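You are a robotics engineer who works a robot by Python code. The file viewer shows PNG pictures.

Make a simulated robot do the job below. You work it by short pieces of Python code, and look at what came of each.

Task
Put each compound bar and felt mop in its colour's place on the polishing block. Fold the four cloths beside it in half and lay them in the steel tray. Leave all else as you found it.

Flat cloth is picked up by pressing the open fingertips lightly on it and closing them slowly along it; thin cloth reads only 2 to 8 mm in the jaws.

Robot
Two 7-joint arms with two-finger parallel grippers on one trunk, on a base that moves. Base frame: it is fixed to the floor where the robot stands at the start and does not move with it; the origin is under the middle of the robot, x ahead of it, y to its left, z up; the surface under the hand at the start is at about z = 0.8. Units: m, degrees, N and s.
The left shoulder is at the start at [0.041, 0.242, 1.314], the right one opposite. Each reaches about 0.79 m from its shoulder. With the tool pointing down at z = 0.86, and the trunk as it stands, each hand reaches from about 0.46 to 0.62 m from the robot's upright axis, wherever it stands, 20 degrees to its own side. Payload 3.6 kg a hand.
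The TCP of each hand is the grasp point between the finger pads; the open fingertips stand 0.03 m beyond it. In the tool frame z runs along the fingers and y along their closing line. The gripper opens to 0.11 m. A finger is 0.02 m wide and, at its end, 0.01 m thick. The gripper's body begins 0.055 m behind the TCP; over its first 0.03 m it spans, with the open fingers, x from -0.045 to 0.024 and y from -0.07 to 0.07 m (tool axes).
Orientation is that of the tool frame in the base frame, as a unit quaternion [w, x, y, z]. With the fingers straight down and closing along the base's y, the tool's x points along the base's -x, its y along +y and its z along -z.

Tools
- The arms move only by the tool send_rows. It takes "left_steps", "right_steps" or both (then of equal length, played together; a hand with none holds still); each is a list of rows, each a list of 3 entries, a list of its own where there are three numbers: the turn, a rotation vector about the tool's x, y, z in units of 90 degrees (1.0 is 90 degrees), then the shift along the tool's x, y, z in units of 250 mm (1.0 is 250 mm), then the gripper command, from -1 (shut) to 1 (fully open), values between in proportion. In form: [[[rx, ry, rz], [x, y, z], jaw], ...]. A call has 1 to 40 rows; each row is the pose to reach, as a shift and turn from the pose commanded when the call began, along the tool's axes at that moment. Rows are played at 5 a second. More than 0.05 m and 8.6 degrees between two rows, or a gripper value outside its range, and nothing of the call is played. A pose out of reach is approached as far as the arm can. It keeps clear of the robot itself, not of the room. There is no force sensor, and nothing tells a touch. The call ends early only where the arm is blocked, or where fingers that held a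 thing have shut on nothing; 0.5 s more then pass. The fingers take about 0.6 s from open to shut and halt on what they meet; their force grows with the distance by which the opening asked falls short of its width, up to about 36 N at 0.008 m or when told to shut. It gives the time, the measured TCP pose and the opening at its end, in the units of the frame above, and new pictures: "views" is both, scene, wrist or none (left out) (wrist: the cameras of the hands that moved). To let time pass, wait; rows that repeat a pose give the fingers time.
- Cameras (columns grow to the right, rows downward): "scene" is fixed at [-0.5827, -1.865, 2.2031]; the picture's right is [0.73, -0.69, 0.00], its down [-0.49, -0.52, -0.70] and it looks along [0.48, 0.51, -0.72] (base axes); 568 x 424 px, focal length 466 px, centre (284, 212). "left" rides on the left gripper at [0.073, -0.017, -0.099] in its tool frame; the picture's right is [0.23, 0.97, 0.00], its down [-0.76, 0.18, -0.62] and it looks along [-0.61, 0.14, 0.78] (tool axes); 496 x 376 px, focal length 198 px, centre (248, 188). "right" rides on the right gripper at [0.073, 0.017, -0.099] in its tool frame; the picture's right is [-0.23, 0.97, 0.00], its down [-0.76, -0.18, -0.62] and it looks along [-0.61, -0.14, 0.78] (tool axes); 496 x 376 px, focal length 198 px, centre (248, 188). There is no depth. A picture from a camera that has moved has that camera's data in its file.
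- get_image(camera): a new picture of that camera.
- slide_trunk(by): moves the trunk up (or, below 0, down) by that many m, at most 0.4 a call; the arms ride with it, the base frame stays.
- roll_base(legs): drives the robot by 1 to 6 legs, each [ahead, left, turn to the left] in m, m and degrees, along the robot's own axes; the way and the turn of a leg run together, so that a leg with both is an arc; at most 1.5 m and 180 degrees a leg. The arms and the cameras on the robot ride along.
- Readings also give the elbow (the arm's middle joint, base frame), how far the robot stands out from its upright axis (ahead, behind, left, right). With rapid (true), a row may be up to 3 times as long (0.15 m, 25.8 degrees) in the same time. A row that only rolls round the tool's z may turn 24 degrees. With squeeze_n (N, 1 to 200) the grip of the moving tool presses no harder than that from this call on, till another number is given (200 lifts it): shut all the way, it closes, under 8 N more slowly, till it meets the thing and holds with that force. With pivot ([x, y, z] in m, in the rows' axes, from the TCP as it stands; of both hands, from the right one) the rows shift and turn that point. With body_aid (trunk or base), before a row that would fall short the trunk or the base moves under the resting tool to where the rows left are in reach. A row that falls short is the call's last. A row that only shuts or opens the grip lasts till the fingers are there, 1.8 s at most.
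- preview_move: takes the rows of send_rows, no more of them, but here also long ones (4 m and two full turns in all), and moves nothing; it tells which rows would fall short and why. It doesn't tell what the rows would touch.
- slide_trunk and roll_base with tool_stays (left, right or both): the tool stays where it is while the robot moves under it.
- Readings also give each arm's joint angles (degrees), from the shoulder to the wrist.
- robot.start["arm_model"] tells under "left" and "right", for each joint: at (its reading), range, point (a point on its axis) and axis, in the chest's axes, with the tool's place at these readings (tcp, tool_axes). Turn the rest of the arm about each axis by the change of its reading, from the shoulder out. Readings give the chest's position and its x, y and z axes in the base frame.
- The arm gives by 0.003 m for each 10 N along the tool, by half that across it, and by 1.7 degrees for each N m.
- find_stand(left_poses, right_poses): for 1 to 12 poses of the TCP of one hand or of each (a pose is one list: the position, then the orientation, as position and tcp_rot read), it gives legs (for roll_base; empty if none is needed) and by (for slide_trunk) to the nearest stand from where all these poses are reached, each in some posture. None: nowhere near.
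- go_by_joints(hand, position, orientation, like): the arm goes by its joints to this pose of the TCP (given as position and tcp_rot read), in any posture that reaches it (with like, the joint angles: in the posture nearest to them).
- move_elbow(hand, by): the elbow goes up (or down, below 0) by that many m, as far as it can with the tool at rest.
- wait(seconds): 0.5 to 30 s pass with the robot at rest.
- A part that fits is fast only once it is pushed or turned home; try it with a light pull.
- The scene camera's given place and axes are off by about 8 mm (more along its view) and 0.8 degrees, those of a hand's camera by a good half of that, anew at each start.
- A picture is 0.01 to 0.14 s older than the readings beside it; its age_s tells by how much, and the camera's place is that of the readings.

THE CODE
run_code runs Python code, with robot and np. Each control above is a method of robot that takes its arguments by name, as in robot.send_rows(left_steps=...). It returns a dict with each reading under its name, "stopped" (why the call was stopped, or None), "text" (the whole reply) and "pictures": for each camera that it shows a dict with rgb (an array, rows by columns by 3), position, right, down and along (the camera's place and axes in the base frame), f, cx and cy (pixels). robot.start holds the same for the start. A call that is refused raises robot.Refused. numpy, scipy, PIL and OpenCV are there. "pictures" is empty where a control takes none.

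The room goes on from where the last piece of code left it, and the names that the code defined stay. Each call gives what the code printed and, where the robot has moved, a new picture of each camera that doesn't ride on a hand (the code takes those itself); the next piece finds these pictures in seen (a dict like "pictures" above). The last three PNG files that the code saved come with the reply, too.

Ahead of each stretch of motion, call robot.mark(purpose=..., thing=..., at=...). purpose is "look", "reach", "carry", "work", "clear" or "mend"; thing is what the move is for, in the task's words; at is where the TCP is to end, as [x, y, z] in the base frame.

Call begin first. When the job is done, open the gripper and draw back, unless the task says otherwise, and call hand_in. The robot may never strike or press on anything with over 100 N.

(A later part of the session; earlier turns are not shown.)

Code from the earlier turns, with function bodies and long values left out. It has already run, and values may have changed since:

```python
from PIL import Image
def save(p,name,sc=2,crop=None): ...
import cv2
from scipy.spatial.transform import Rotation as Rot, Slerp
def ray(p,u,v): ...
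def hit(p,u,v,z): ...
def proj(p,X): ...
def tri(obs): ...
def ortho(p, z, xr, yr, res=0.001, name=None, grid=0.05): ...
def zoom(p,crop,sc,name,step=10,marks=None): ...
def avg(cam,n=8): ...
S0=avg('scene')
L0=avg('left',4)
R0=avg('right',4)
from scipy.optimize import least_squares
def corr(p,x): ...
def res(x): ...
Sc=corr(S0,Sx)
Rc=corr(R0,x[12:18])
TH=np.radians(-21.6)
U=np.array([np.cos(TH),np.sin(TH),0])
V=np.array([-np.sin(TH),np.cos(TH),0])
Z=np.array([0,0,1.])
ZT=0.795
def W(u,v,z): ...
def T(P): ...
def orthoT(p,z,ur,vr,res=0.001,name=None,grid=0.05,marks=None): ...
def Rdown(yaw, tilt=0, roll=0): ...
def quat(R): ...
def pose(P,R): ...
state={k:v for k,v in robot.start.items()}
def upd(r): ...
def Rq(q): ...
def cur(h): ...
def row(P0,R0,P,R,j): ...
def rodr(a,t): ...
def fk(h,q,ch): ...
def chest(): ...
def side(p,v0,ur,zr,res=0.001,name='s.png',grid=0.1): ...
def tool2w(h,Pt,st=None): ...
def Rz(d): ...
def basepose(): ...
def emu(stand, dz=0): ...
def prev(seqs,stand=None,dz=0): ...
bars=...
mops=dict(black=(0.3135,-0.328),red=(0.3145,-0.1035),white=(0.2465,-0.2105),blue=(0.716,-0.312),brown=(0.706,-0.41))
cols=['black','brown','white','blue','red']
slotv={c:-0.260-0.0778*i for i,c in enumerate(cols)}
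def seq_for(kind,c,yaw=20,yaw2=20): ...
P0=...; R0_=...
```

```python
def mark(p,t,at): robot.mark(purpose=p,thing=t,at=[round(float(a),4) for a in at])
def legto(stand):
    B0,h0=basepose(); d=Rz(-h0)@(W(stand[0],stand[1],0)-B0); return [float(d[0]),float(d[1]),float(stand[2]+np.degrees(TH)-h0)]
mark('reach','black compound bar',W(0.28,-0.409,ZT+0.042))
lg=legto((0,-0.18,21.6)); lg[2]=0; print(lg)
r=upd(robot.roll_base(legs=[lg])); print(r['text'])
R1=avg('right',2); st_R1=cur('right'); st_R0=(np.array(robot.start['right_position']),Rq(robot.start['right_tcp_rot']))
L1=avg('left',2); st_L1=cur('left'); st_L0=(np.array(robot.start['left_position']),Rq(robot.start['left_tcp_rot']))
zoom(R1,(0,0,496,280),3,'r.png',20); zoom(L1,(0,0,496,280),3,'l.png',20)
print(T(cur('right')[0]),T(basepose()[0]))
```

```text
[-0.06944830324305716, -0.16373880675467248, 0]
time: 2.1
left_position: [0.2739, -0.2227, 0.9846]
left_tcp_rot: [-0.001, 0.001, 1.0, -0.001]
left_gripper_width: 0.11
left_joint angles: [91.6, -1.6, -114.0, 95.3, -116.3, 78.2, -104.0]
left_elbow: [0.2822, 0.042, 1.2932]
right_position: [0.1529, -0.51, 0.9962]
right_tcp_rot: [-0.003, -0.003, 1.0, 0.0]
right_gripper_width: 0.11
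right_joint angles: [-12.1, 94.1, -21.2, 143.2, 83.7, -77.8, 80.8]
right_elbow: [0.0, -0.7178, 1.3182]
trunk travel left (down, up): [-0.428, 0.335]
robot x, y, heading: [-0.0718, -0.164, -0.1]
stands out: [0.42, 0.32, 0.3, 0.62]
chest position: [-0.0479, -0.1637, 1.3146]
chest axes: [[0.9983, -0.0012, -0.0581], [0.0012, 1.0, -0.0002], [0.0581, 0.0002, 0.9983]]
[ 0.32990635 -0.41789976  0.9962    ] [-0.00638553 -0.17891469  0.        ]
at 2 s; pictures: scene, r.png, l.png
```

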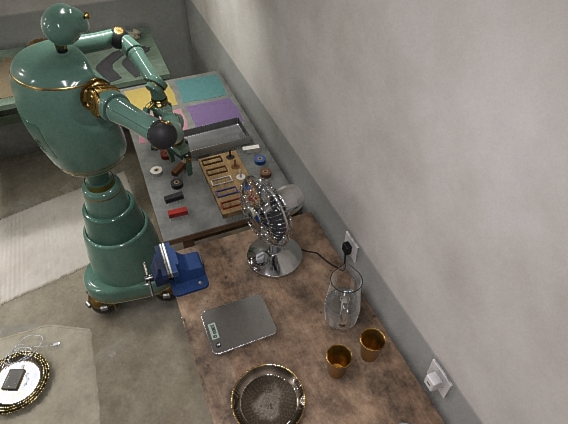

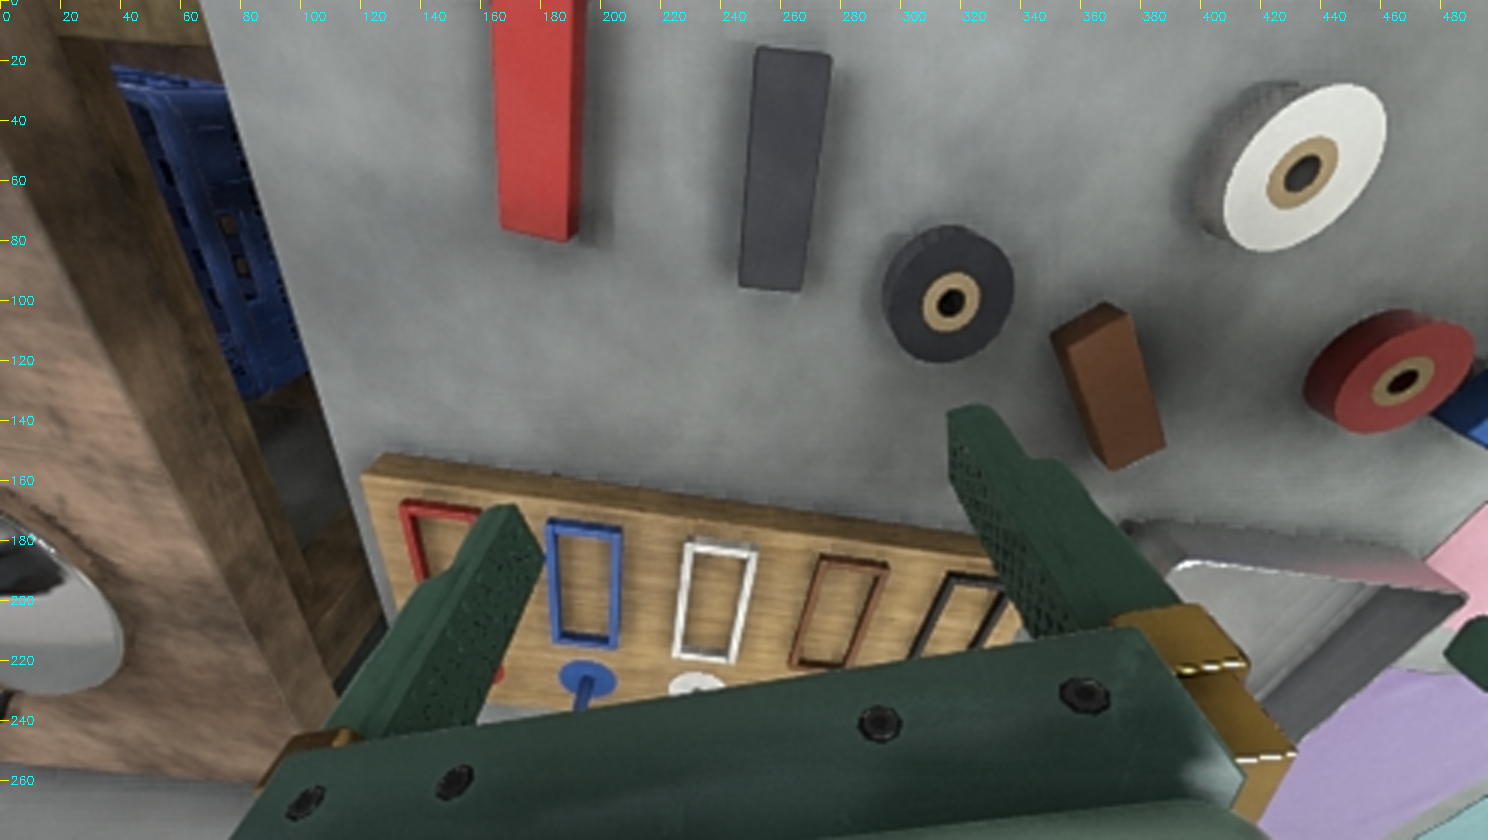

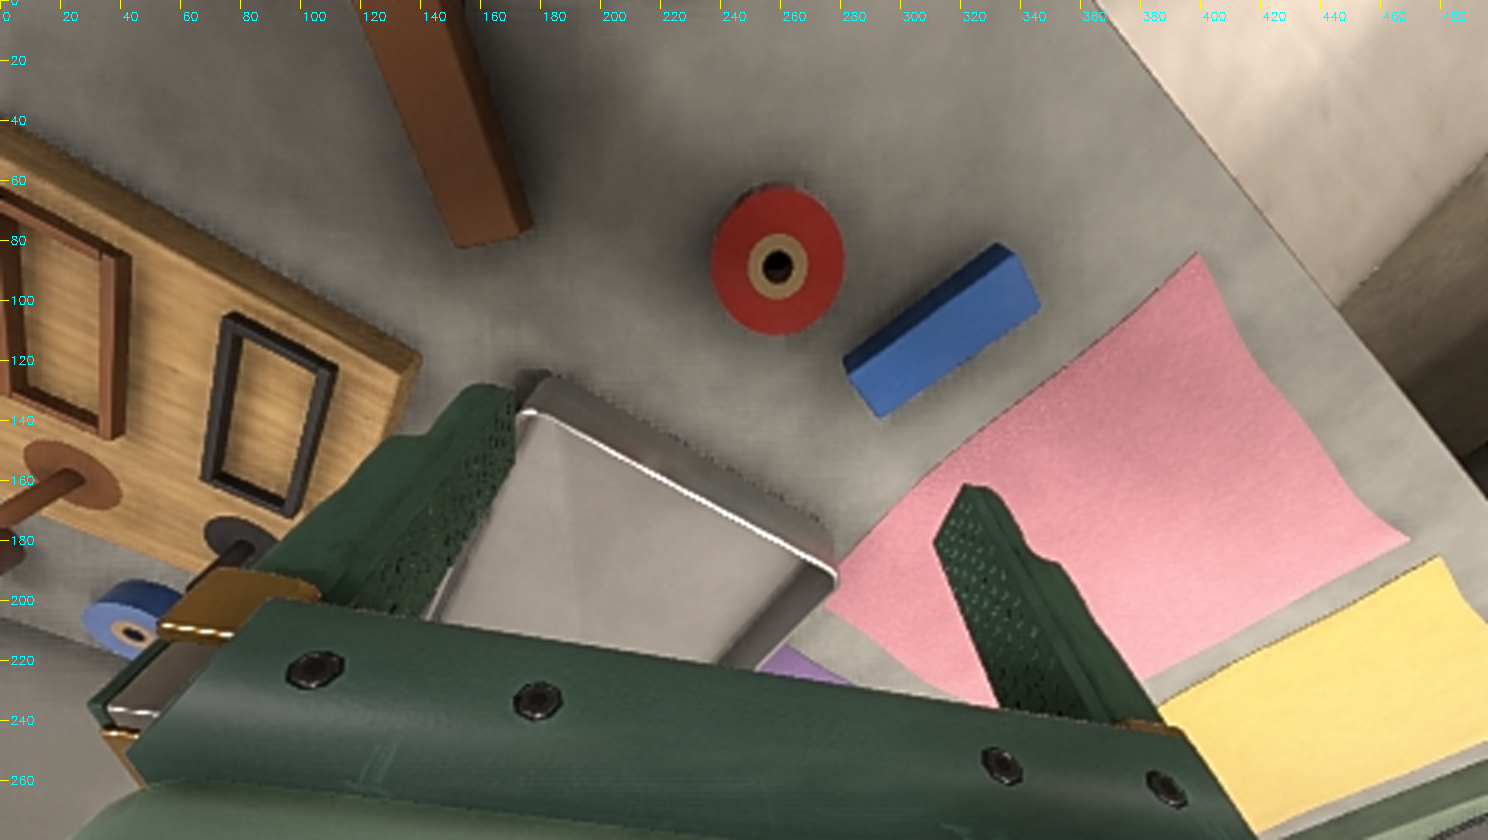

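```python
views={'S':('s',S0,None),'L0':('left',L0,st_L0),'R0':('right',R0,st_R0),'L1':('left',L1,st_L1),'R1':('right',R1,st_R1)}
d3=lambda a,b:(a/3,b/3); d25=lambda a,b:(a/2.5,b/2.5)
obs={
'rm':dict(S=(165.7,153.1),R0=(349.7,104.3),R1=d3(1403,381),L1=d3(777,266)),
'wm':dict(S=(156.2,169.9),R0=(286.3,25.0),R1=d3(1302,173)),
'km':dict(S=(176.5,182.1),R0=(180.3,75.3),R1=d3(951,301)),
'bm':dict(S=(259.9,158.5),L1=d3(134,634)),
'kp':dict(S=(230.3,157.1),R0=(220.3,228)),
'np':dict(S=(235.4,166.7),R0=(183.3,224),L1=d3(73,475)),
'bp':dict(R0=d3(315,647),R1=d3(587,678)),
'bl':dict(S=(198.0,159.1),R0=(252,174.3),L1=d3(401,374)),
'blb':dict(R0=d3(753,500),L1=d3(420,352)),
'br':dict(S=(223.5,218.4),R0=(11,134),R1=d3(385,453)),
'pink':dict(S=(180.5,108.3),R0=(480,209.6),L0=(293.2,216.4)),
'purple':dict(S=(185.7,106.9),R0=(473.3,218.3),L0=(286.4,224)),
'yellow':dict(S=(178.3,104.8),L0=(309.6,223.2)),
'pinkNL':dict(L0=d25(1048,306),L1=d3(1411,539)),
'yellowNR':dict(L0=d25(1079,326),L1=d3(1439,555)),
'pinkNR':dict(S=(139.2,143.9),L1=d3(1198,252)),
'bFL':dict(R0=(392.3,131.7),L0=(177.6,52.4),S=(166.8,142.2),L1=d3(880,418)),
'bFR':dict(L0=d25(388,73),L1=d3(845,371)),
'bNL':dict(R0=d3(1335,227),L1=d3(1041,306)),
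'bNR':dict(R0=d3(1294,195),L1=d3(1015,253)),
'nFR':dict(R0=d3(781,416),R1=d3(1114,471),L1=d3(456,248)),
'nFL':dict(R0=d3(827,385),R1=d3(1166,446),L1=d3(519,235)),
'nNR':dict(R0=d3(684,272),R1=d3(1069,347)),
'nNL':dict(R0=d3(736,233),R1=d3(1129,314)),
'kFR':dict(R0=d3(305,206),R1=d3(739,287)),
'kFL':dict(R0=d3(373,213),R1=d3(801,291)),
'rFR':dict(R0=d3(20,139),R1=d3(500,228)),
'rFL':dict(R0=d3(103,156),R1=d3(568,242)),
}
samez=[['rm','wm','km','bm'],['kp','np','bp'],['pink','purple','yellow','pinkNL','yellowNR','pinkNR'],['blb','br'],['bFL','bFR','bNL','bNR','nFR','nFL','nNR','nNL','kFR','kFL','rFR','rFL']]
NOM={'left':(np.array([0.073,-0.017,-0.099]),),'right':(np.array([0.073,0.017,-0.099]),)}
def toolR(p,h):
    # tool orientation out of the told camera axes
    return np.array([p['right'],p['down'],p['along']]).T@CAMR[h].T
def ortho3(M): u,s,vt=np.linalg.svd(M); return u@vt
CAMR={}
for h,ps in (('left',[(L0,st_L0),(L1,st_L1)]),('right',[(R0,st_R0),(R1,st_R1)])):
    CAMR[h]=ortho3(sum(st[1].T@np.array([p['right'],p['down'],p['along']]).T for p,st in ps))
    print(h,[np.round(st[1].T@(p['position']-st[0]),4) for p,st in ps])
def hcorr(p,h,m):
    Rt=toolR(p,h); return corr(p,np.r_[Rt@m[:3],Rt@m[3:6]])
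def toolcam(h,m):
    p=dict(position=NOM[h][0],right=CAMR[h][:,0],down=CAMR[h][:,1],along=CAMR[h][:,2],f=198.4,cx=248.,cy=188.); return corr(p,m)
tobs={'right':dict(tips=[(316,136.5),(316.2,160),(171.5,168.3),(181.5,186)],scr=[d3(305,803),d3(454,781),d3(880,723),d3(1085,695)]),
'left':dict(tips=[(321.3,161.2),(311,181.5),(171,129.5),(171.5,154)],scr=[d3(314,669),d3(537,701),d3(1002,766),d3(1167,789)])}
def BA(verbose=True):
    global MNT,Sc,PT,VC
    names=list(obs); vn=[k for k in views if k!='S']
    X0=[]
    for n in names:
        k=[k for k in obs[n] if k!='S'][0]; X0.append(hit(views[k][1],*obs[n][k],0.81))
    nv=len(vn)
    def unpack(x):
        m={'left':x[6:12],'right':x[12:18]}; g=x[18:24]; e=x[24:24+6*nv].reshape(-1,6); X=x[24+6*nv:].reshape(-1,3)
        cams={'S':corr(S0,x[:6])}
        for k,ee in zip(vn,e): cams[k]=corr(hcorr(views[k][1],views[k][0],m[views[k][0]]),ee)
        return m,g,e,X,cams
    def res(x):
        m,g,e,X,cams=unpack(x); r=[]
        for n,P in zip(names,X):
            for k,uv in obs[n].items(): r+=list((proj(cams[k],P)-uv)/(0.4 if k=='S' else 0.5))
        r+=list(x[:3]/0.01)+list(x[3:6]/np.radians(0.8))
        for h in m:
            r+=list(m[h][:3]/0.004)+list(m[h][3:]/np.radians(0.45)); c=toolcam(h,m[h])
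            tp=np.array([[g[0],.055,g[1]],[-g[0],.055,g[1]],[g[0],-.055,g[1]],[-g[0],-.055,g[1]]])
            r+=list(((proj(c,tp)-tobs[h]['tips'])/0.7).ravel())
            sp=np.array([[g[2],y,g[3]] for y in(-g[5],-g[4],g[4],g[5])])
            r+=list(((proj(c,sp)-tobs[h]['scr'])/1.0).ravel())
        r+=[(g[0]-0.01)/0.0007,(g[1]-0.03)/0.0007,(g[2]-0.024)/0.01]
        for k,ee in zip(vn,e): r+=list(ee[:3]/(0.0012 if views[k][0]=='right' else 0.003))+list(ee[3:]/np.radians(0.2))
        z=dict(zip(names,X[:,2]))
        for grp in samez:
            zz=np.array([z[n] for n in grp]); r+=list((zz-zz.mean())/4e-4)
        r+=[(z['kp']-z['bl']-0.0007)/7e-4,(z['pink']-z['br']-0.001)/1e-3]
        return np.array(r)
    sol=least_squares(res,np.r_[np.zeros(18),[0.01,0.03,0.024,-0.06,0.02,0.045],np.zeros(6*nv),np.ravel(X0)],loss='soft_l1',f_scale=2,x_scale=1e-3)
    m,g,e,X,cams=unpack(sol.x); MNT=m; Sc=cams['S']; PT=dict(zip(names,X)); VC=cams
    if verbose:
        print('cost',sol.cost,'g',np.round(g,4))
        for h in m: print(h,np.round(m[h][:3],4),np.round(np.degrees(m[h][3:]),2))
        for k,ee in zip(vn,e): print(k,np.round(ee[:3],4),np.round(np.degrees(ee[3:]),2))
        for n in names: print(n,np.round(T(PT[n]),4),round(max(np.abs(proj(cams[k],PT[n])-uv).max() for k,uv in obs[n].items()),1))
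BA()
def C(p,h): return hcorr(p,h,MNT[h])
```

```text
left [array([ 0.073 , -0.0161, -0.0991]), array([ 0.073 , -0.0163, -0.0989])]
right [array([ 0.0736,  0.0183, -0.0994]), array([ 0.0735,  0.0181, -0.0997])]
cost 26.916931020067928 g [ 0.0095  0.03    0.0224 -0.0613  0.0252  0.0458]
left [0.0003 0.0014 0.0003] [ 0.1  -0.27  0.32]
right [ 0.0041  0.0068 -0.0012] [0.42 0.   0.34]
L0 [-0.0025  0.0023  0.0003] [ 0.05  0.04 -0.05]
R0 [ 0.0004 -0.0003  0.    ] [-0.12 -0.1  -0.06]
L1 [-0.0019  0.0037 -0.0011] [ 0.09  0.03 -0.06]
R1 [ 0.0002 -0.0005  0.0001] [-0.15 -0.04  0.05]
rm [ 0.3105 -0.1016  0.8185] 0.2
wm [ 0.2426 -0.2081  0.8185] 0.2
km [ 0.3088 -0.3257  0.8184] 0.5
bm [ 0.7106 -0.3111  0.8184] 0.1
kp [ 0.5828 -0.2583  0.8259] 0.0
np [ 0.5821 -0.3347  0.8259] 0.1
bp [ 0.58   -0.487   0.8259] 0.2
bl [ 0.4386 -0.2142  0.8252] 0.1
blb [ 0.4399 -0.2164  0.7988] 0.4
br [ 0.4376 -0.6035  0.7987] 0.2
pink [0.4735 0.2786 0.7995] 0.4
purple [0.4993 0.2846 0.7996] 0.6
yellow [0.4694 0.3225 0.7995] 0.3
pinkNL [0.2222 0.2952 0.7995] 0.1
yellowNR [0.218  0.3226 0.7995] 0.0
pinkNR [0.2077 0.0469 0.7995] 0.1
bFL [ 0.3361 -0.0232  0.8195] 0.8
bFR [ 0.3293 -0.0504  0.8193] 0.9
bNL [ 0.2607 -0.0013  0.8194] 0.1
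bNR [ 0.2532 -0.0262  0.8194] 0.1
nFR [ 0.3768 -0.2112  0.8194] 0.4
nFL [ 0.3585 -0.1924  0.8193] 0.5
nNR [ 0.3184 -0.2656  0.8194] 0.5
nNL [ 0.3006 -0.2459  0.8193] 0.7
kFR [ 0.3161 -0.4196  0.8195] 0.2
kFL [ 0.3142 -0.3926  0.8195] 0.3
rFR [ 0.3087 -0.5207  0.8195] 0.3
rFL [ 0.3099 -0.4925  0.8193] 0.1
at 2 s; pictures: none, as the robot has not moved
```

```python
ZT=0.7985; ZB=0.8252
a=orthoT(VC['R0'],ZB+0.008,(0.42,0.64),(-0.62,-0.2),0.00028,None,0.02)
b=orthoT(VC['R1'],ZB+0.008,(0.42,0.64),(-0.62,-0.2),0.00028,None,0.02)
Image.fromarray(np.vstack([a,b])).save('o.png')
orthoT(VC['R1'],0.8194,(0.2,0.4),(-0.56,-0.16),0.00028,'o2.png',0.02);
```

```text
at 2 s; pictures: o.png, o2.png
```

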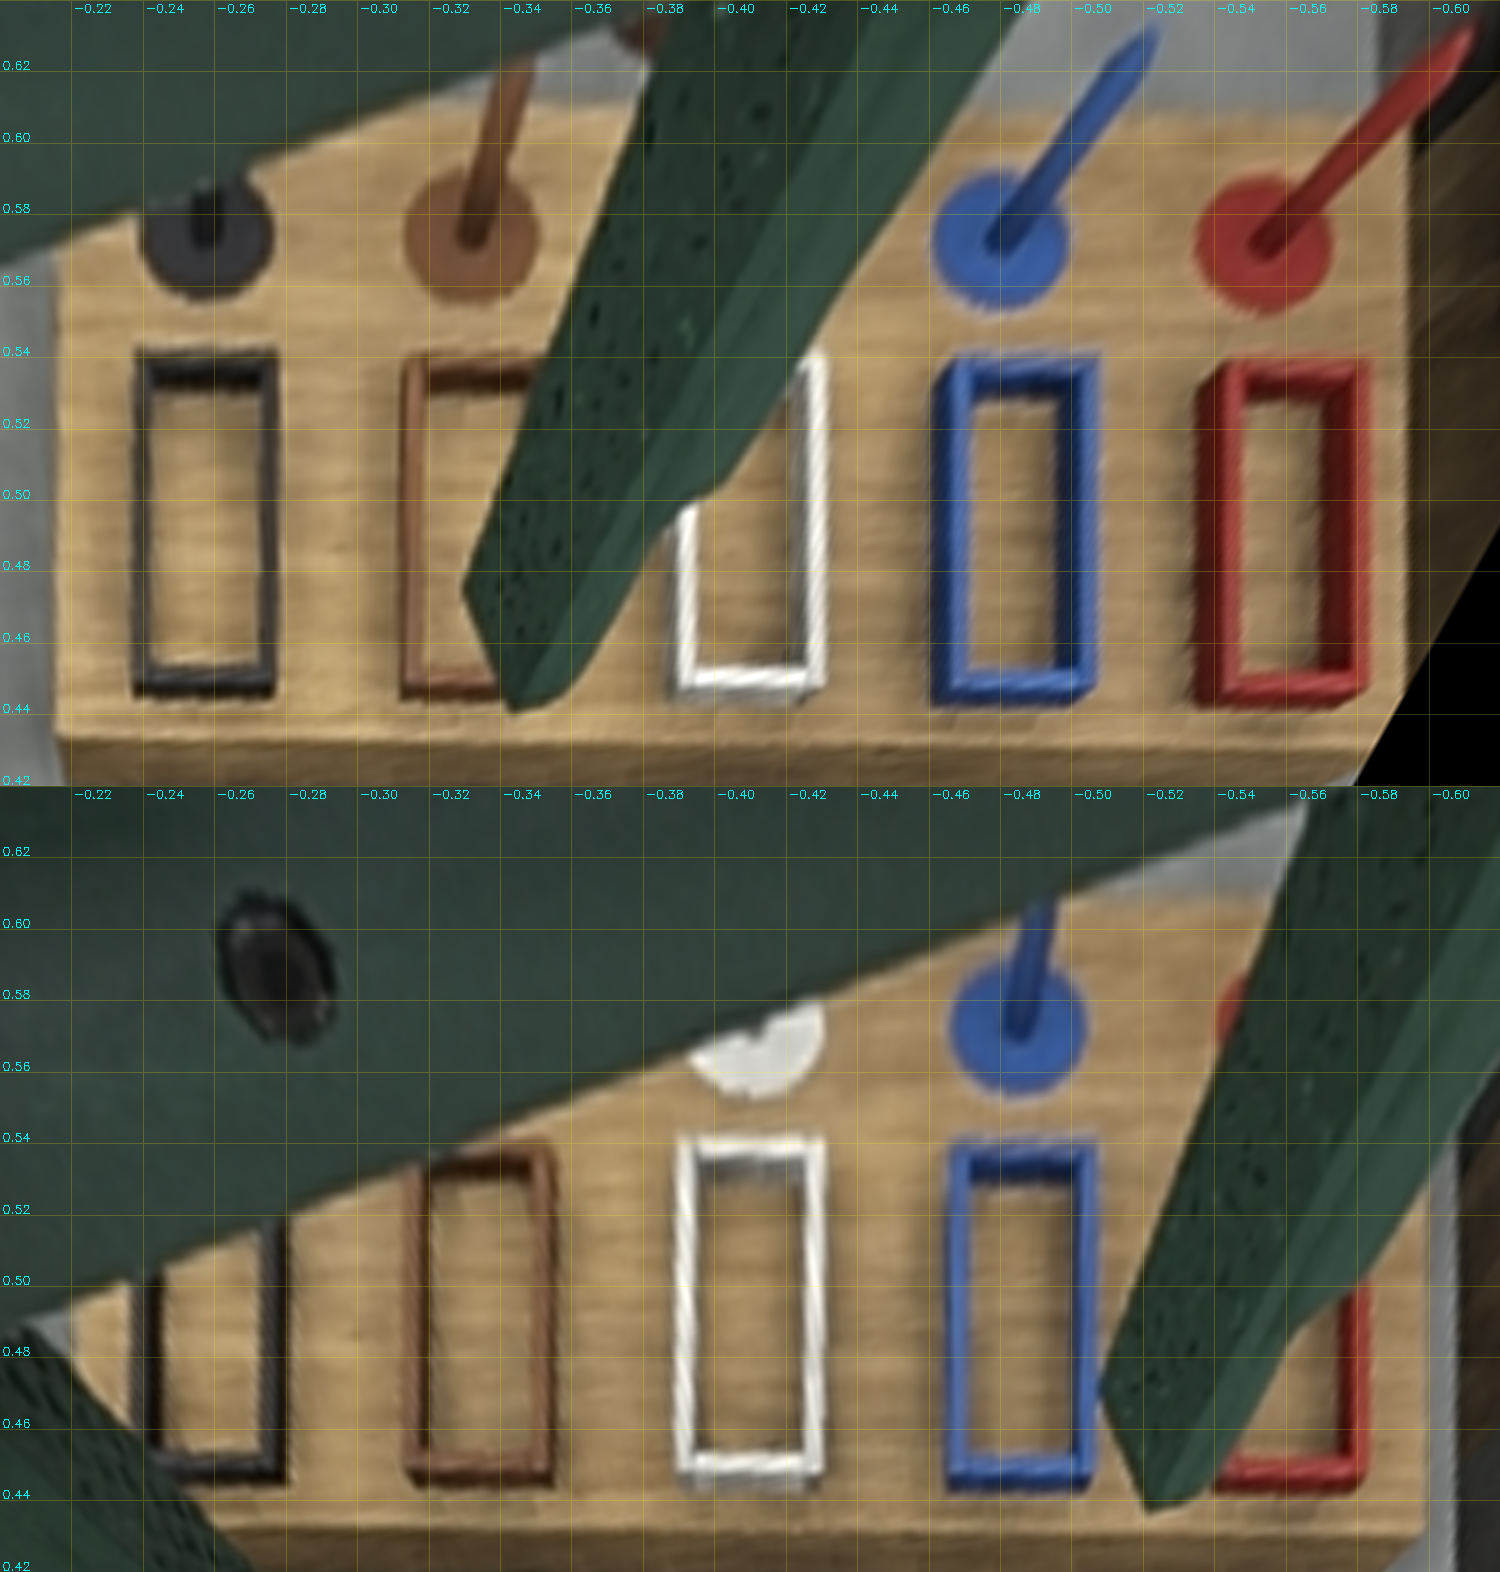

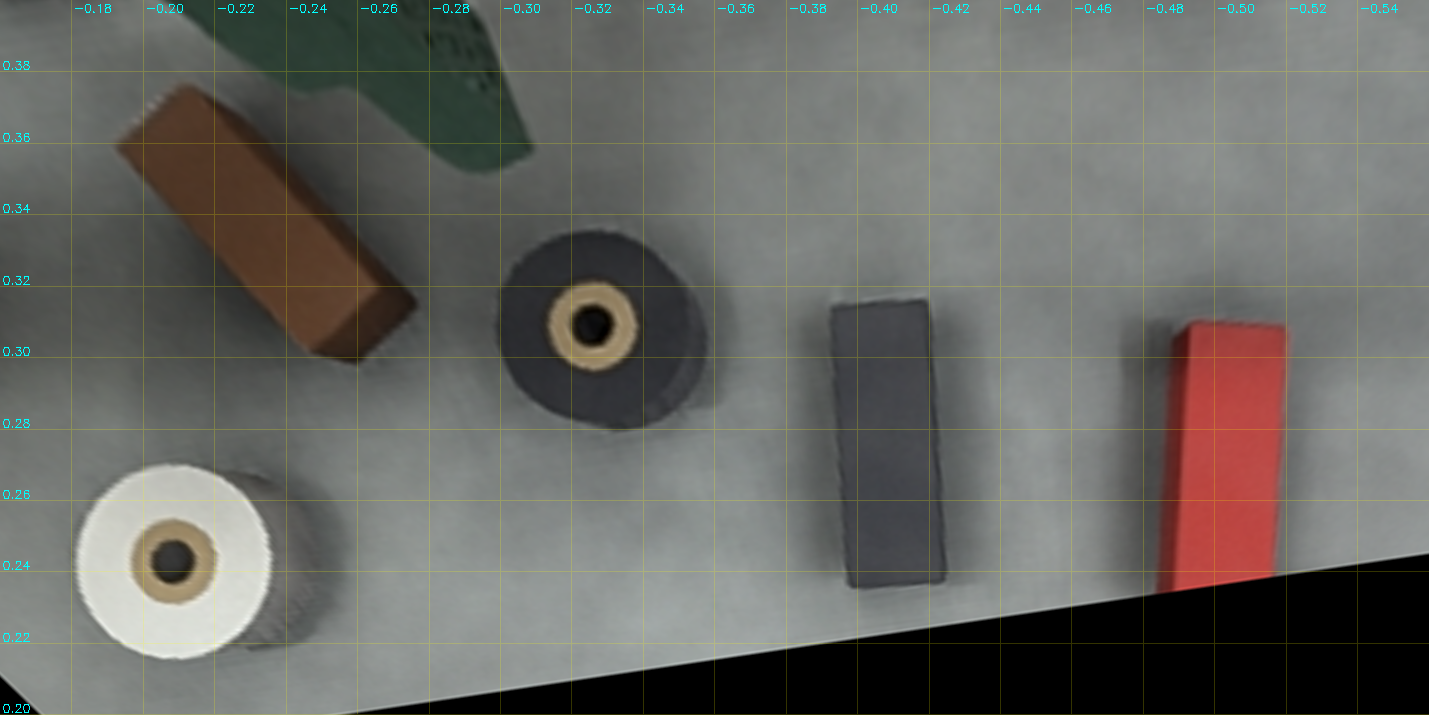

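```python
def J(w): return float(np.clip(w/0.055-1,-1,1))
JAW={'left':1.0,'right':1.0}
def dense(wps,rad=0.04,n=60):
    # wps: list of (P,R,jaw[,vmax]); corners rounded, returns arrays over a common parameter
    P=[np.asarray(w[0],float) for w in wps]; m=len(wps); s=np.linspace(0,m-1,(m-1)*n+1)
    out=np.array([np.interp(s,range(m),[p[k] for p in P]) for k in range(3)]).T
    for i in range(1,m-1):
        la=np.linalg.norm(P[i]-P[i-1]); lb=np.linalg.norm(P[i+1]-P[i]); ri=rad[i-1] if np.ndim(rad) else rad
        if la<1e-6 or lb<1e-6 or ri<=0: continue
        fa=min(ri/la,0.5); fb=min(ri/lb,0.5); A=P[i]+(P[i-1]-P[i])*fa; B=P[i]+(P[i+1]-P[i])*fb
        k=(s>=i-fa)&(s<=i+fb); t=np.where(s[k]<i,0.5*(s[k]-i+fa)/fa,0.5+0.5*(s[k]-i)/fb)[:,None]
        out[k]=(1-t)**2*A+2*t*(1-t)*P[i]+t*t*B
    Rs=Slerp(range(m),Rot.from_matrix([w[1] for w in wps]))(s)
    j=np.interp(s,range(m),[w[2] for w in wps])
    vm=np.array([(wps[min(int(np.ceil(a-1e-9)),m-1) or 1][3] if len(wps[min(int(np.ceil(a-1e-9)),m-1) or 1])>3 else 0.045) for a in s])
    return s,out,Rs,j,vm
def plan(paths,rad=0.04,acc=0.018):
    D={h:dense([(*cur(h),JAW[h])]+list(w),rad) for h,w in paths.items()}
    s=next(iter(D.values()))[0]; dl=np.zeros(len(s)-1); vm=np.full(len(s),0.045)
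    for h,(s,P,Rs,j,v) in D.items():
        dl=np.maximum(dl,np.maximum(np.linalg.norm(np.diff(P,axis=0),axis=1),(Rs[:-1].inv()*Rs[1:]).magnitude()*0.045/np.radians(7.8))); vm=np.minimum(vm,v)
    dl=np.maximum(dl,1e-6); v=vm.copy(); v[0]=v[-1]=0.004
    for i in range(1,len(v)): v[i]=min(v[i],np.sqrt(v[i-1]**2+2*acc*dl[i-1]))
    for i in range(len(v)-2,-1,-1): v[i]=min(v[i],np.sqrt(v[i+1]**2+2*acc*0.7*dl[i]))
    t=np.r_[0,np.cumsum(dl/(0.5*(v[1:]+v[:-1])))]; N=max(1,int(np.ceil(t[-1])))
    si=np.interp(np.linspace(0,t[-1],N+1)[1:],t,s); out={}
    for h,(s,P,Rs,j,v) in D.items():
        Ri=Slerp(s,Rs)(np.clip(si,0,s[-1])).as_matrix()
        out[h]=[(np.array([np.interp(a,s,P[:,k]) for k in range(3)]),R,float(np.interp(a,s,j))) for a,R in zip(si,Ri)]
    return out
def torows(tr):
    N=max(len(v) for v in tr.values()); kw={}
    for h,v in tr.items():
        P0,R0=cur(h); v=list(v)+[v[-1]]*(N-len(v)); kw[h+'_steps']=[row(P0,R0,*a) for a in v]
    return kw
LAST={}
def play(tr,check=True,**k):
    kw=torows(tr)
    if check:
        t=robot.preview_move(**kw)['text']
        if 'every row is in reach' not in t: raise RuntimeError(t)
    r=upd(robot.send_rows(**kw,**k))
    for h,v in tr.items():
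        JAW[h]=v[-1][2]; LAST[h]=v[-1]; P,R=cur(h)
        print(h,'rows',len(v),'t',r['time'],'at',np.round(T(P),4),'err mm',np.round(T(P-v[-1][0])*1000,1),'deg',np.round(np.degrees(Rot.from_matrix(R@v[-1][1].T).as_rotvec()),1),'w',r[h+'_gripper_width'],'elbow',np.round(T(r[h+'_elbow']),2),'q',r[h+'_joint angles'])
    if r['stopped']: print('STOPPED',r['stopped'])
    return r
def grip(h,j,n=1,**k):
    r=upd(robot.send_rows(**{h+'_steps':[[[0,0,0],[0,0,0],j]]*n},**k)); JAW[h]=j
    print(h,'grip w',r[h+'_gripper_width'],'t',r['time'],r['stopped']); return r
def snap(h,n=2): return C(avg(h,n),h)
bars=dict(black=(0.2758,-0.4085,3.6),brown=(0.3386,-0.2288,42.9),blue=(0.2948,-0.0253,-16.9),red=(0.2694,-0.5044,-3.2),white=(0.70,-0.222,-5))
slots=dict(black=(0.4955,-0.258),brown=(0.4948,-0.3345),white=(0.4945,-0.410),blue=(0.4938,-0.4865),red=(0.493,-0.562))
ZG=ZT+0.0105+0.03
u,v,a=bars['black']
mark('reach','black compound bar',W(u,v,ZG))
tr=plan({'right':[(W(u,v,ZG+0.06),Rdown(a),J(0.052)),(W(u,v,ZG),Rdown(a),J(0.052),0.025)]})
tr.update(plan({'left':[(W(0.34,0.21,1.08),Rdown(21.6),1)]}))
r=play(tr)
p=snap('right'); zoom(p,(100,40,400,260),4,'r.png',20)
orthoT(p,0.8194,(u-0.08,u+0.08),(v-0.08,v+0.08),0.0002,'o.png',0.02,marks=[T(cur('right')[0])]);
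```

```text
right rows 7 t 4.5 at [ 0.2758 -0.4093  0.8391] err mm [ 0.  -0.8  0.1] deg [0.2 0.1 0.1] w 0.0518 elbow [ 0.19 -0.65  1.16] q [-18.6, 63.1, -33.9, 126.3, 54.1, -80.4, 92.7]
left rows 10 t 4.5 at [0.339  0.2097 1.081 ] err mm [-1.  -0.3  1. ] deg [-0.3 -0.1 -0.2] w 0.11 elbow [0.1  0.33 1.37] q [110.9, 43.0, -122.0, 102.2, -103.8, 80.5, -149.2]
at 5 s; pictures: scene, r.png, o.png
```

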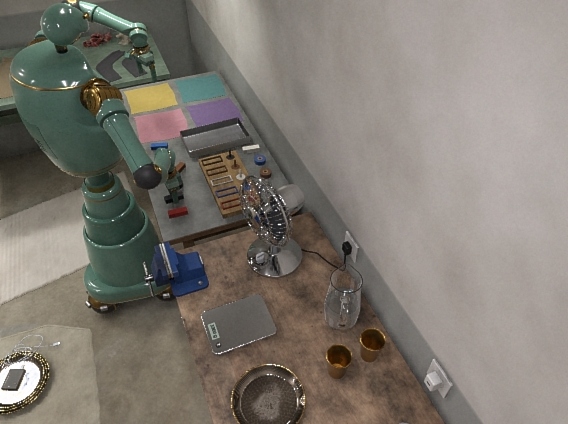

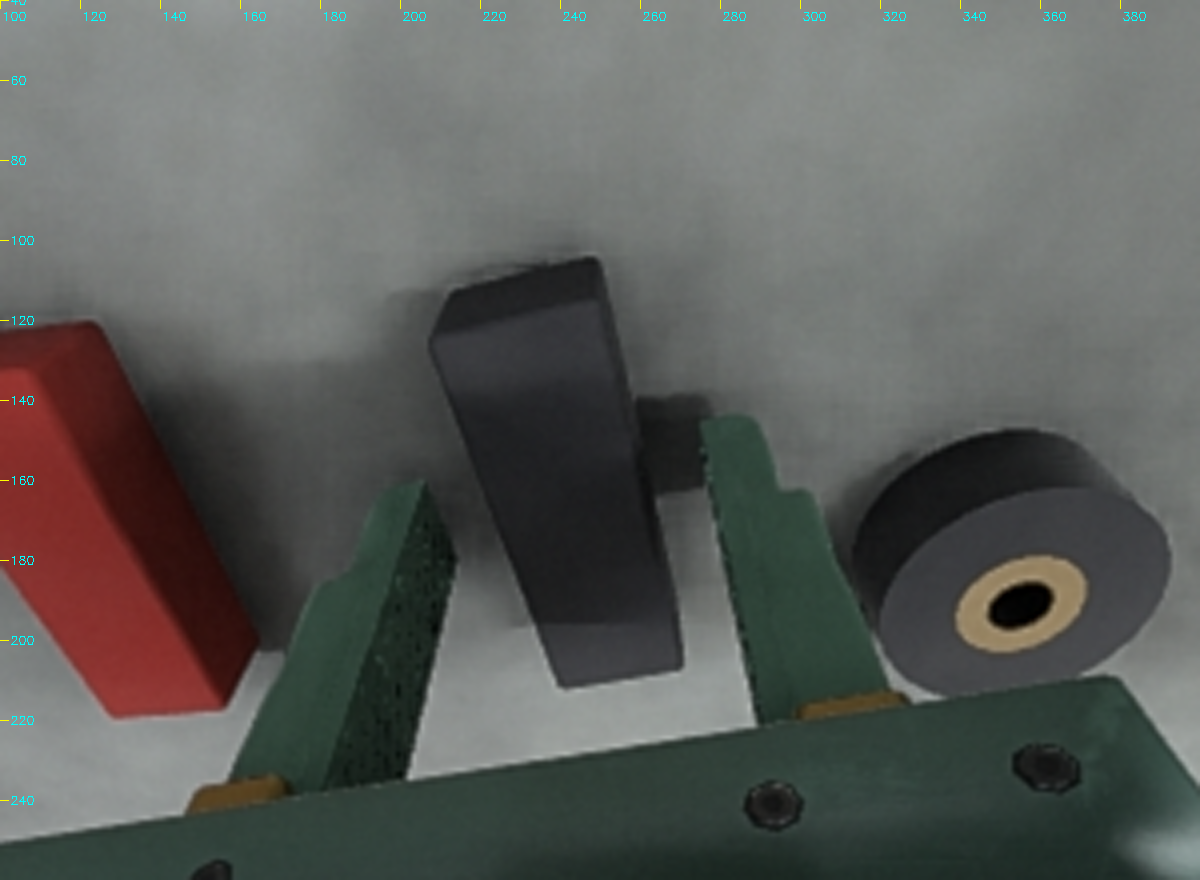

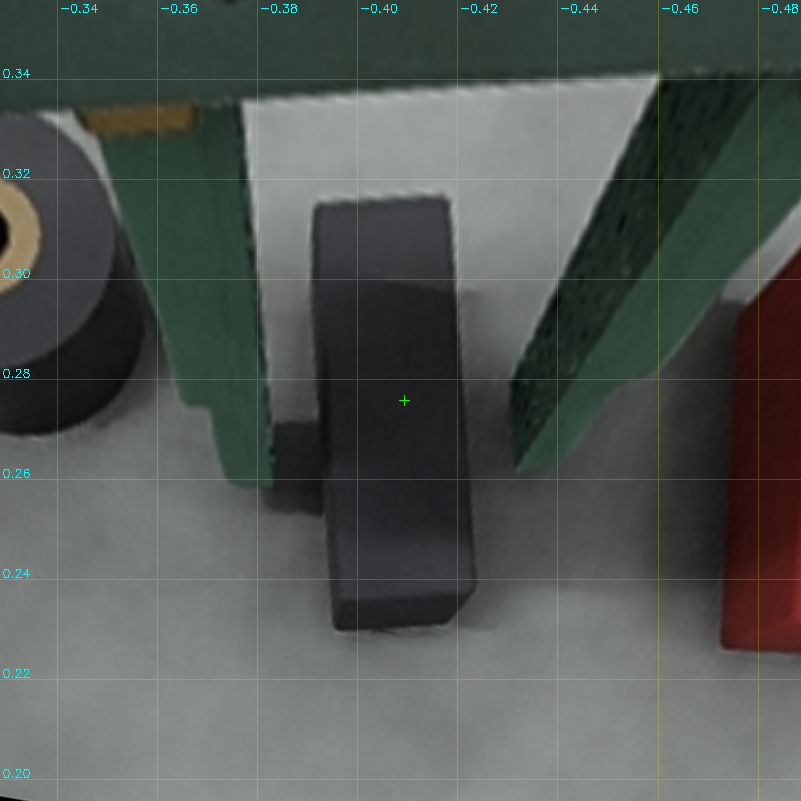

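```python
P_R2=avg('right',2); st_R2=cur('right')
L2=avg('left',4); st_L2=cur('left'); S2=avg('scene',8)
grip('right',-1,squeeze_n=18)
DZ=ZB-ZT
def carry_bar(c,zc=0.07,hover=0.020,via=None):
    P,R=cur('right'); su,sv=slots[c]; Rt=Rdown(-0.4)
    mark('carry',c+' compound bar',W(su,sv,ZG+DZ))
    wps=[(P+zc*Z,R,-1)]+(via or [])+[(W(su,sv,ZG+zc+0.01),Rt,-1),(W(su,sv,ZG+DZ+hover),Rt,-1,0.025)]
    play(plan({'right':wps},rad=0.035))
    return look_bar(c)
def look_bar(c):
    p=snap('right'); su,sv=slots[c]; P,R=cur('right')
    a=orthoT(p,ZB+0.008,(su-0.07,su+0.07),(sv-0.06,sv+0.06),0.0002,None,0.01,marks=[(su+i*0.0425,sv+k*0.0155) for i in(-1,1) for k in(-1,1)])
    zt=P[2]-(ZG-0.8194); t=T(P)
    b=orthoT(p,zt,(su-0.07,su+0.07),(sv-0.06,sv+0.06),0.0002,None,0.01,marks=[(su+i*0.04,sv+k*0.0135) for i in(-1,1) for k in(-1,1)])
    Image.fromarray(np.hstack([a,b])).save('o.png'); zoom(p,(0,0,496,280),3,'r.png',20); return p
p=carry_bar('black')
```

```text
right grip w 0.0276 t 5.9 None
right rows 11 t 8.6 at [ 0.4961 -0.2586  0.8846] err mm [ 0.6 -0.6 -1.1] deg [ 0.   0.  -0.1] w 0.0276 elbow [ 0.31 -0.48  1.08] q [29.9, 33.4, -39.2, 91.2, 79.3, -113.7, 92.1]
at 9 s; pictures: scene, o.png, r.png
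```

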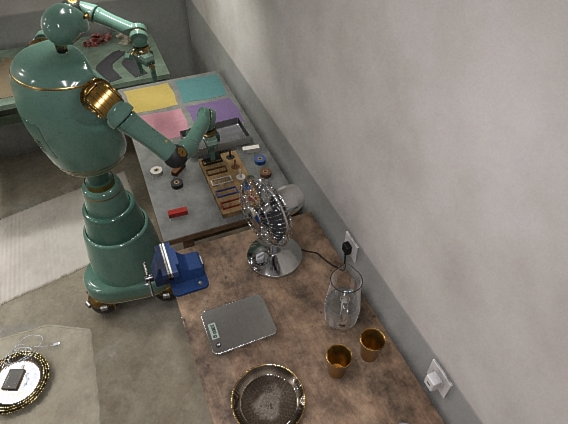

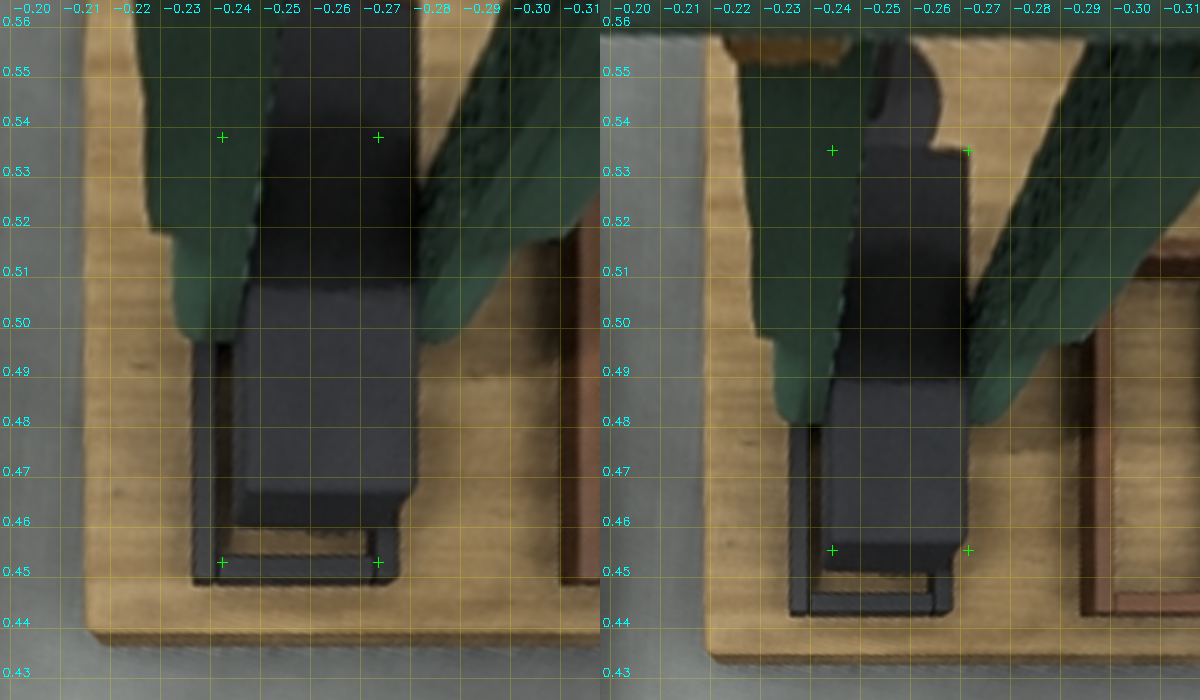

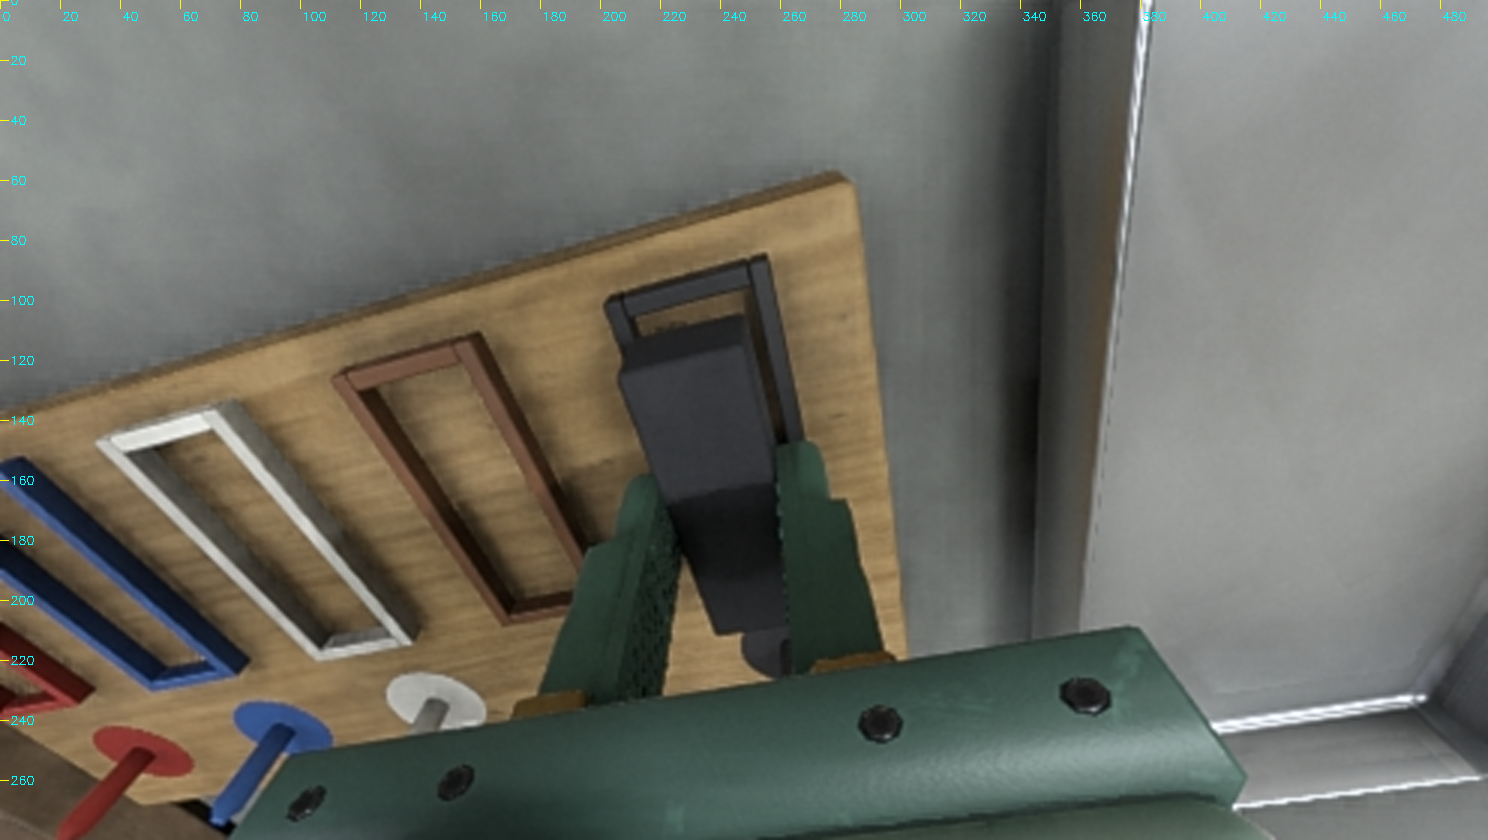

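```python
P_R3=avg('right',2); st_R3=cur('right')
def set_bar(c,du,dv,dyaw=0,zf=None):
    P,R=cur('right'); t=T(P); zf=ZG+DZ+0.0008 if zf is None else zf
    Rt=Rz(dyaw)@R
    play(plan({'right':[(W(t[0]+du,t[1]+dv,t[2]-0.008),Rt,-1,0.012),(W(t[0]+du,t[1]+dv,zf),Rt,-1,0.008)]},rad=0.003))
    mark('clear',c+' compound bar',W(t[0]+du,t[1]+dv,zf+0.06))
    grip('right',J(0.05))
    p=snap('right'); su,sv=slots[c]
    orthoT(p,ZB+0.021,(su-0.07,su+0.07),(sv-0.06,sv+0.06),0.0002,'o.png',0.01); zoom(p,(100,40,400,260),4,'r.png',20); return p
p=set_bar('black',0.0005,0.001)
```

```text
right rows 3 t 9.4 at [ 0.4967 -0.2576  0.8698] err mm [ 0.1 -0.   3.3] deg [ 0.   0.1 -0.1] w 0.0276 elbow [ 0.31 -0.48  1.08] q [29.5, 32.3, -39.5, 88.3, 76.6, -110.7, 89.5]
right grip w 0.0505 t 10.2 None
at 10 s; pictures: scene, o.png, r.png
```

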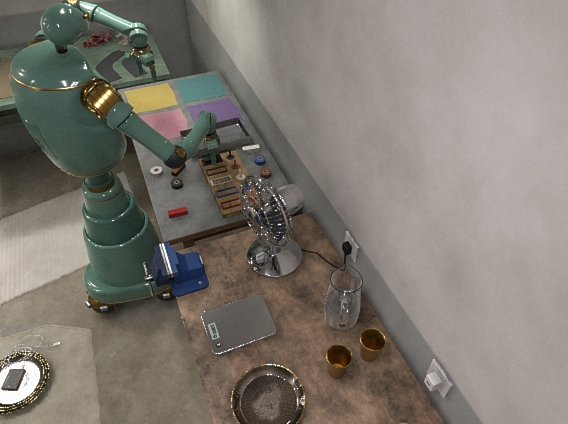

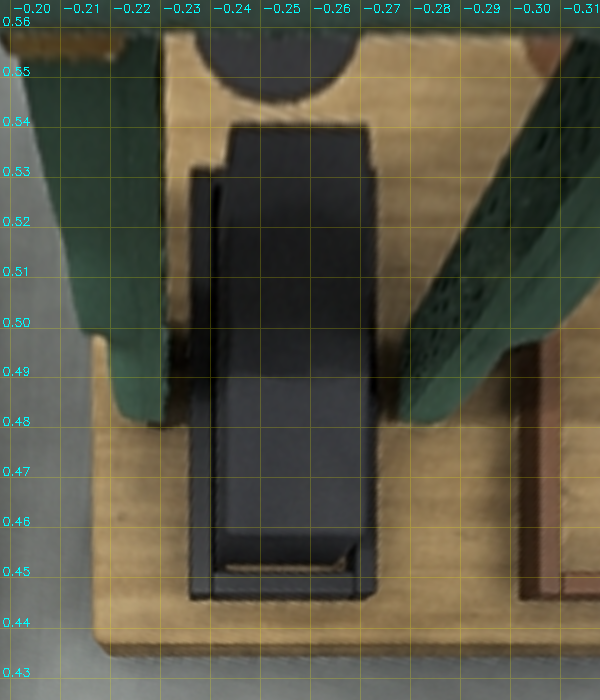

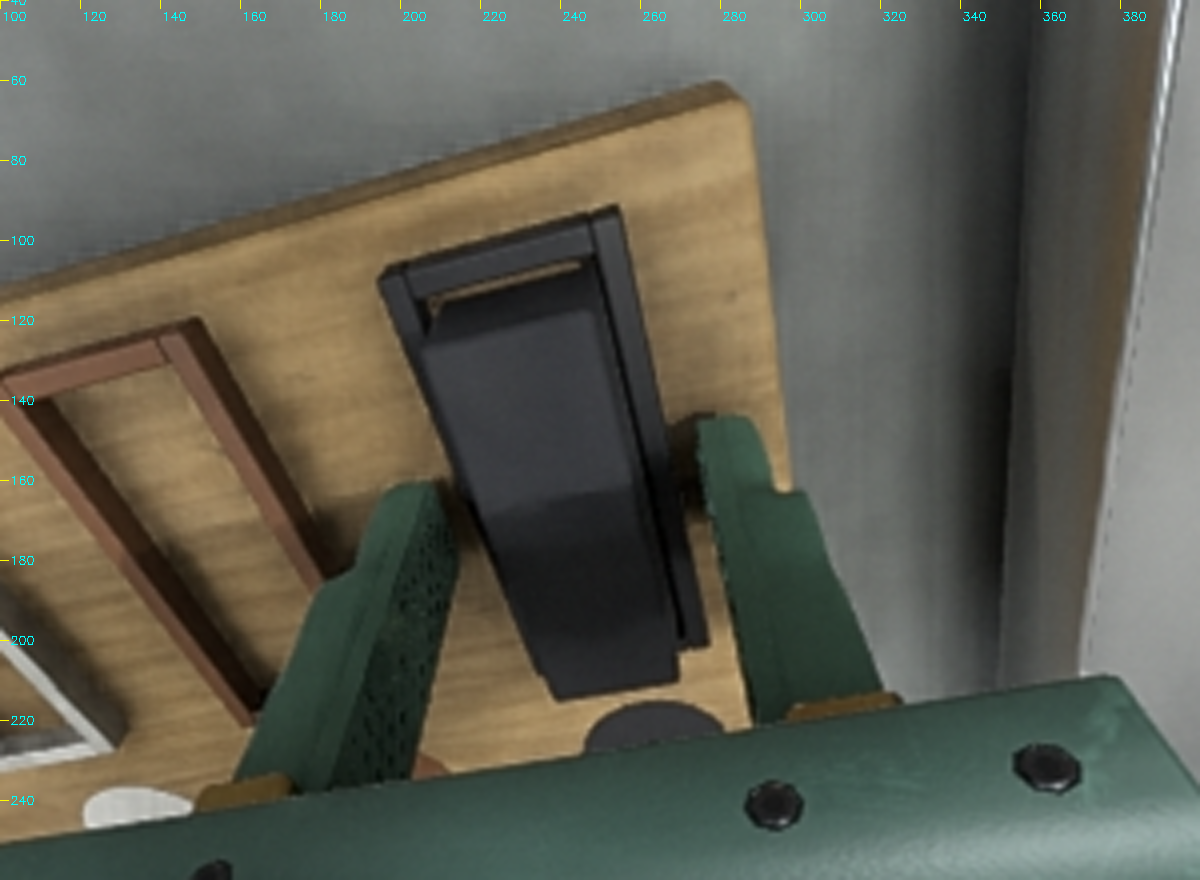

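```python
print(state['right_position'],T(cur('right')[0]),p['position'],T(p['position']))
P_R4=avg('right',2); st_R4=cur('right'); print(T(P_R4['position']),T(P_R3['position']))
a=orthoT(C(P_R3,'right'),ZB+0.010,(0.42,0.62),(-0.52,-0.2),0.00025,None,0.01)
b=orthoT(C(P_R4,'right'),ZB+0.010,(0.42,0.62),(-0.52,-0.2),0.00025,None,0.01)
Image.fromarray(np.vstack([a,b])).save('o.png')
zoom(L2,(0,0,496,280),3,'l.png',20)
```

```text
[0.3665, -0.4221, 0.8665] [ 0.49614846 -0.25754101  0.8665    ] [ 0.30384005 -0.36998056  0.9673173 ] [ 0.41870226 -0.23214824  0.9673173 ]
[ 0.42275226 -0.23895476  0.9661    ] [ 0.42276594 -0.24034753  0.9842    ]
at 10 s; pictures: o.png, l.png
```

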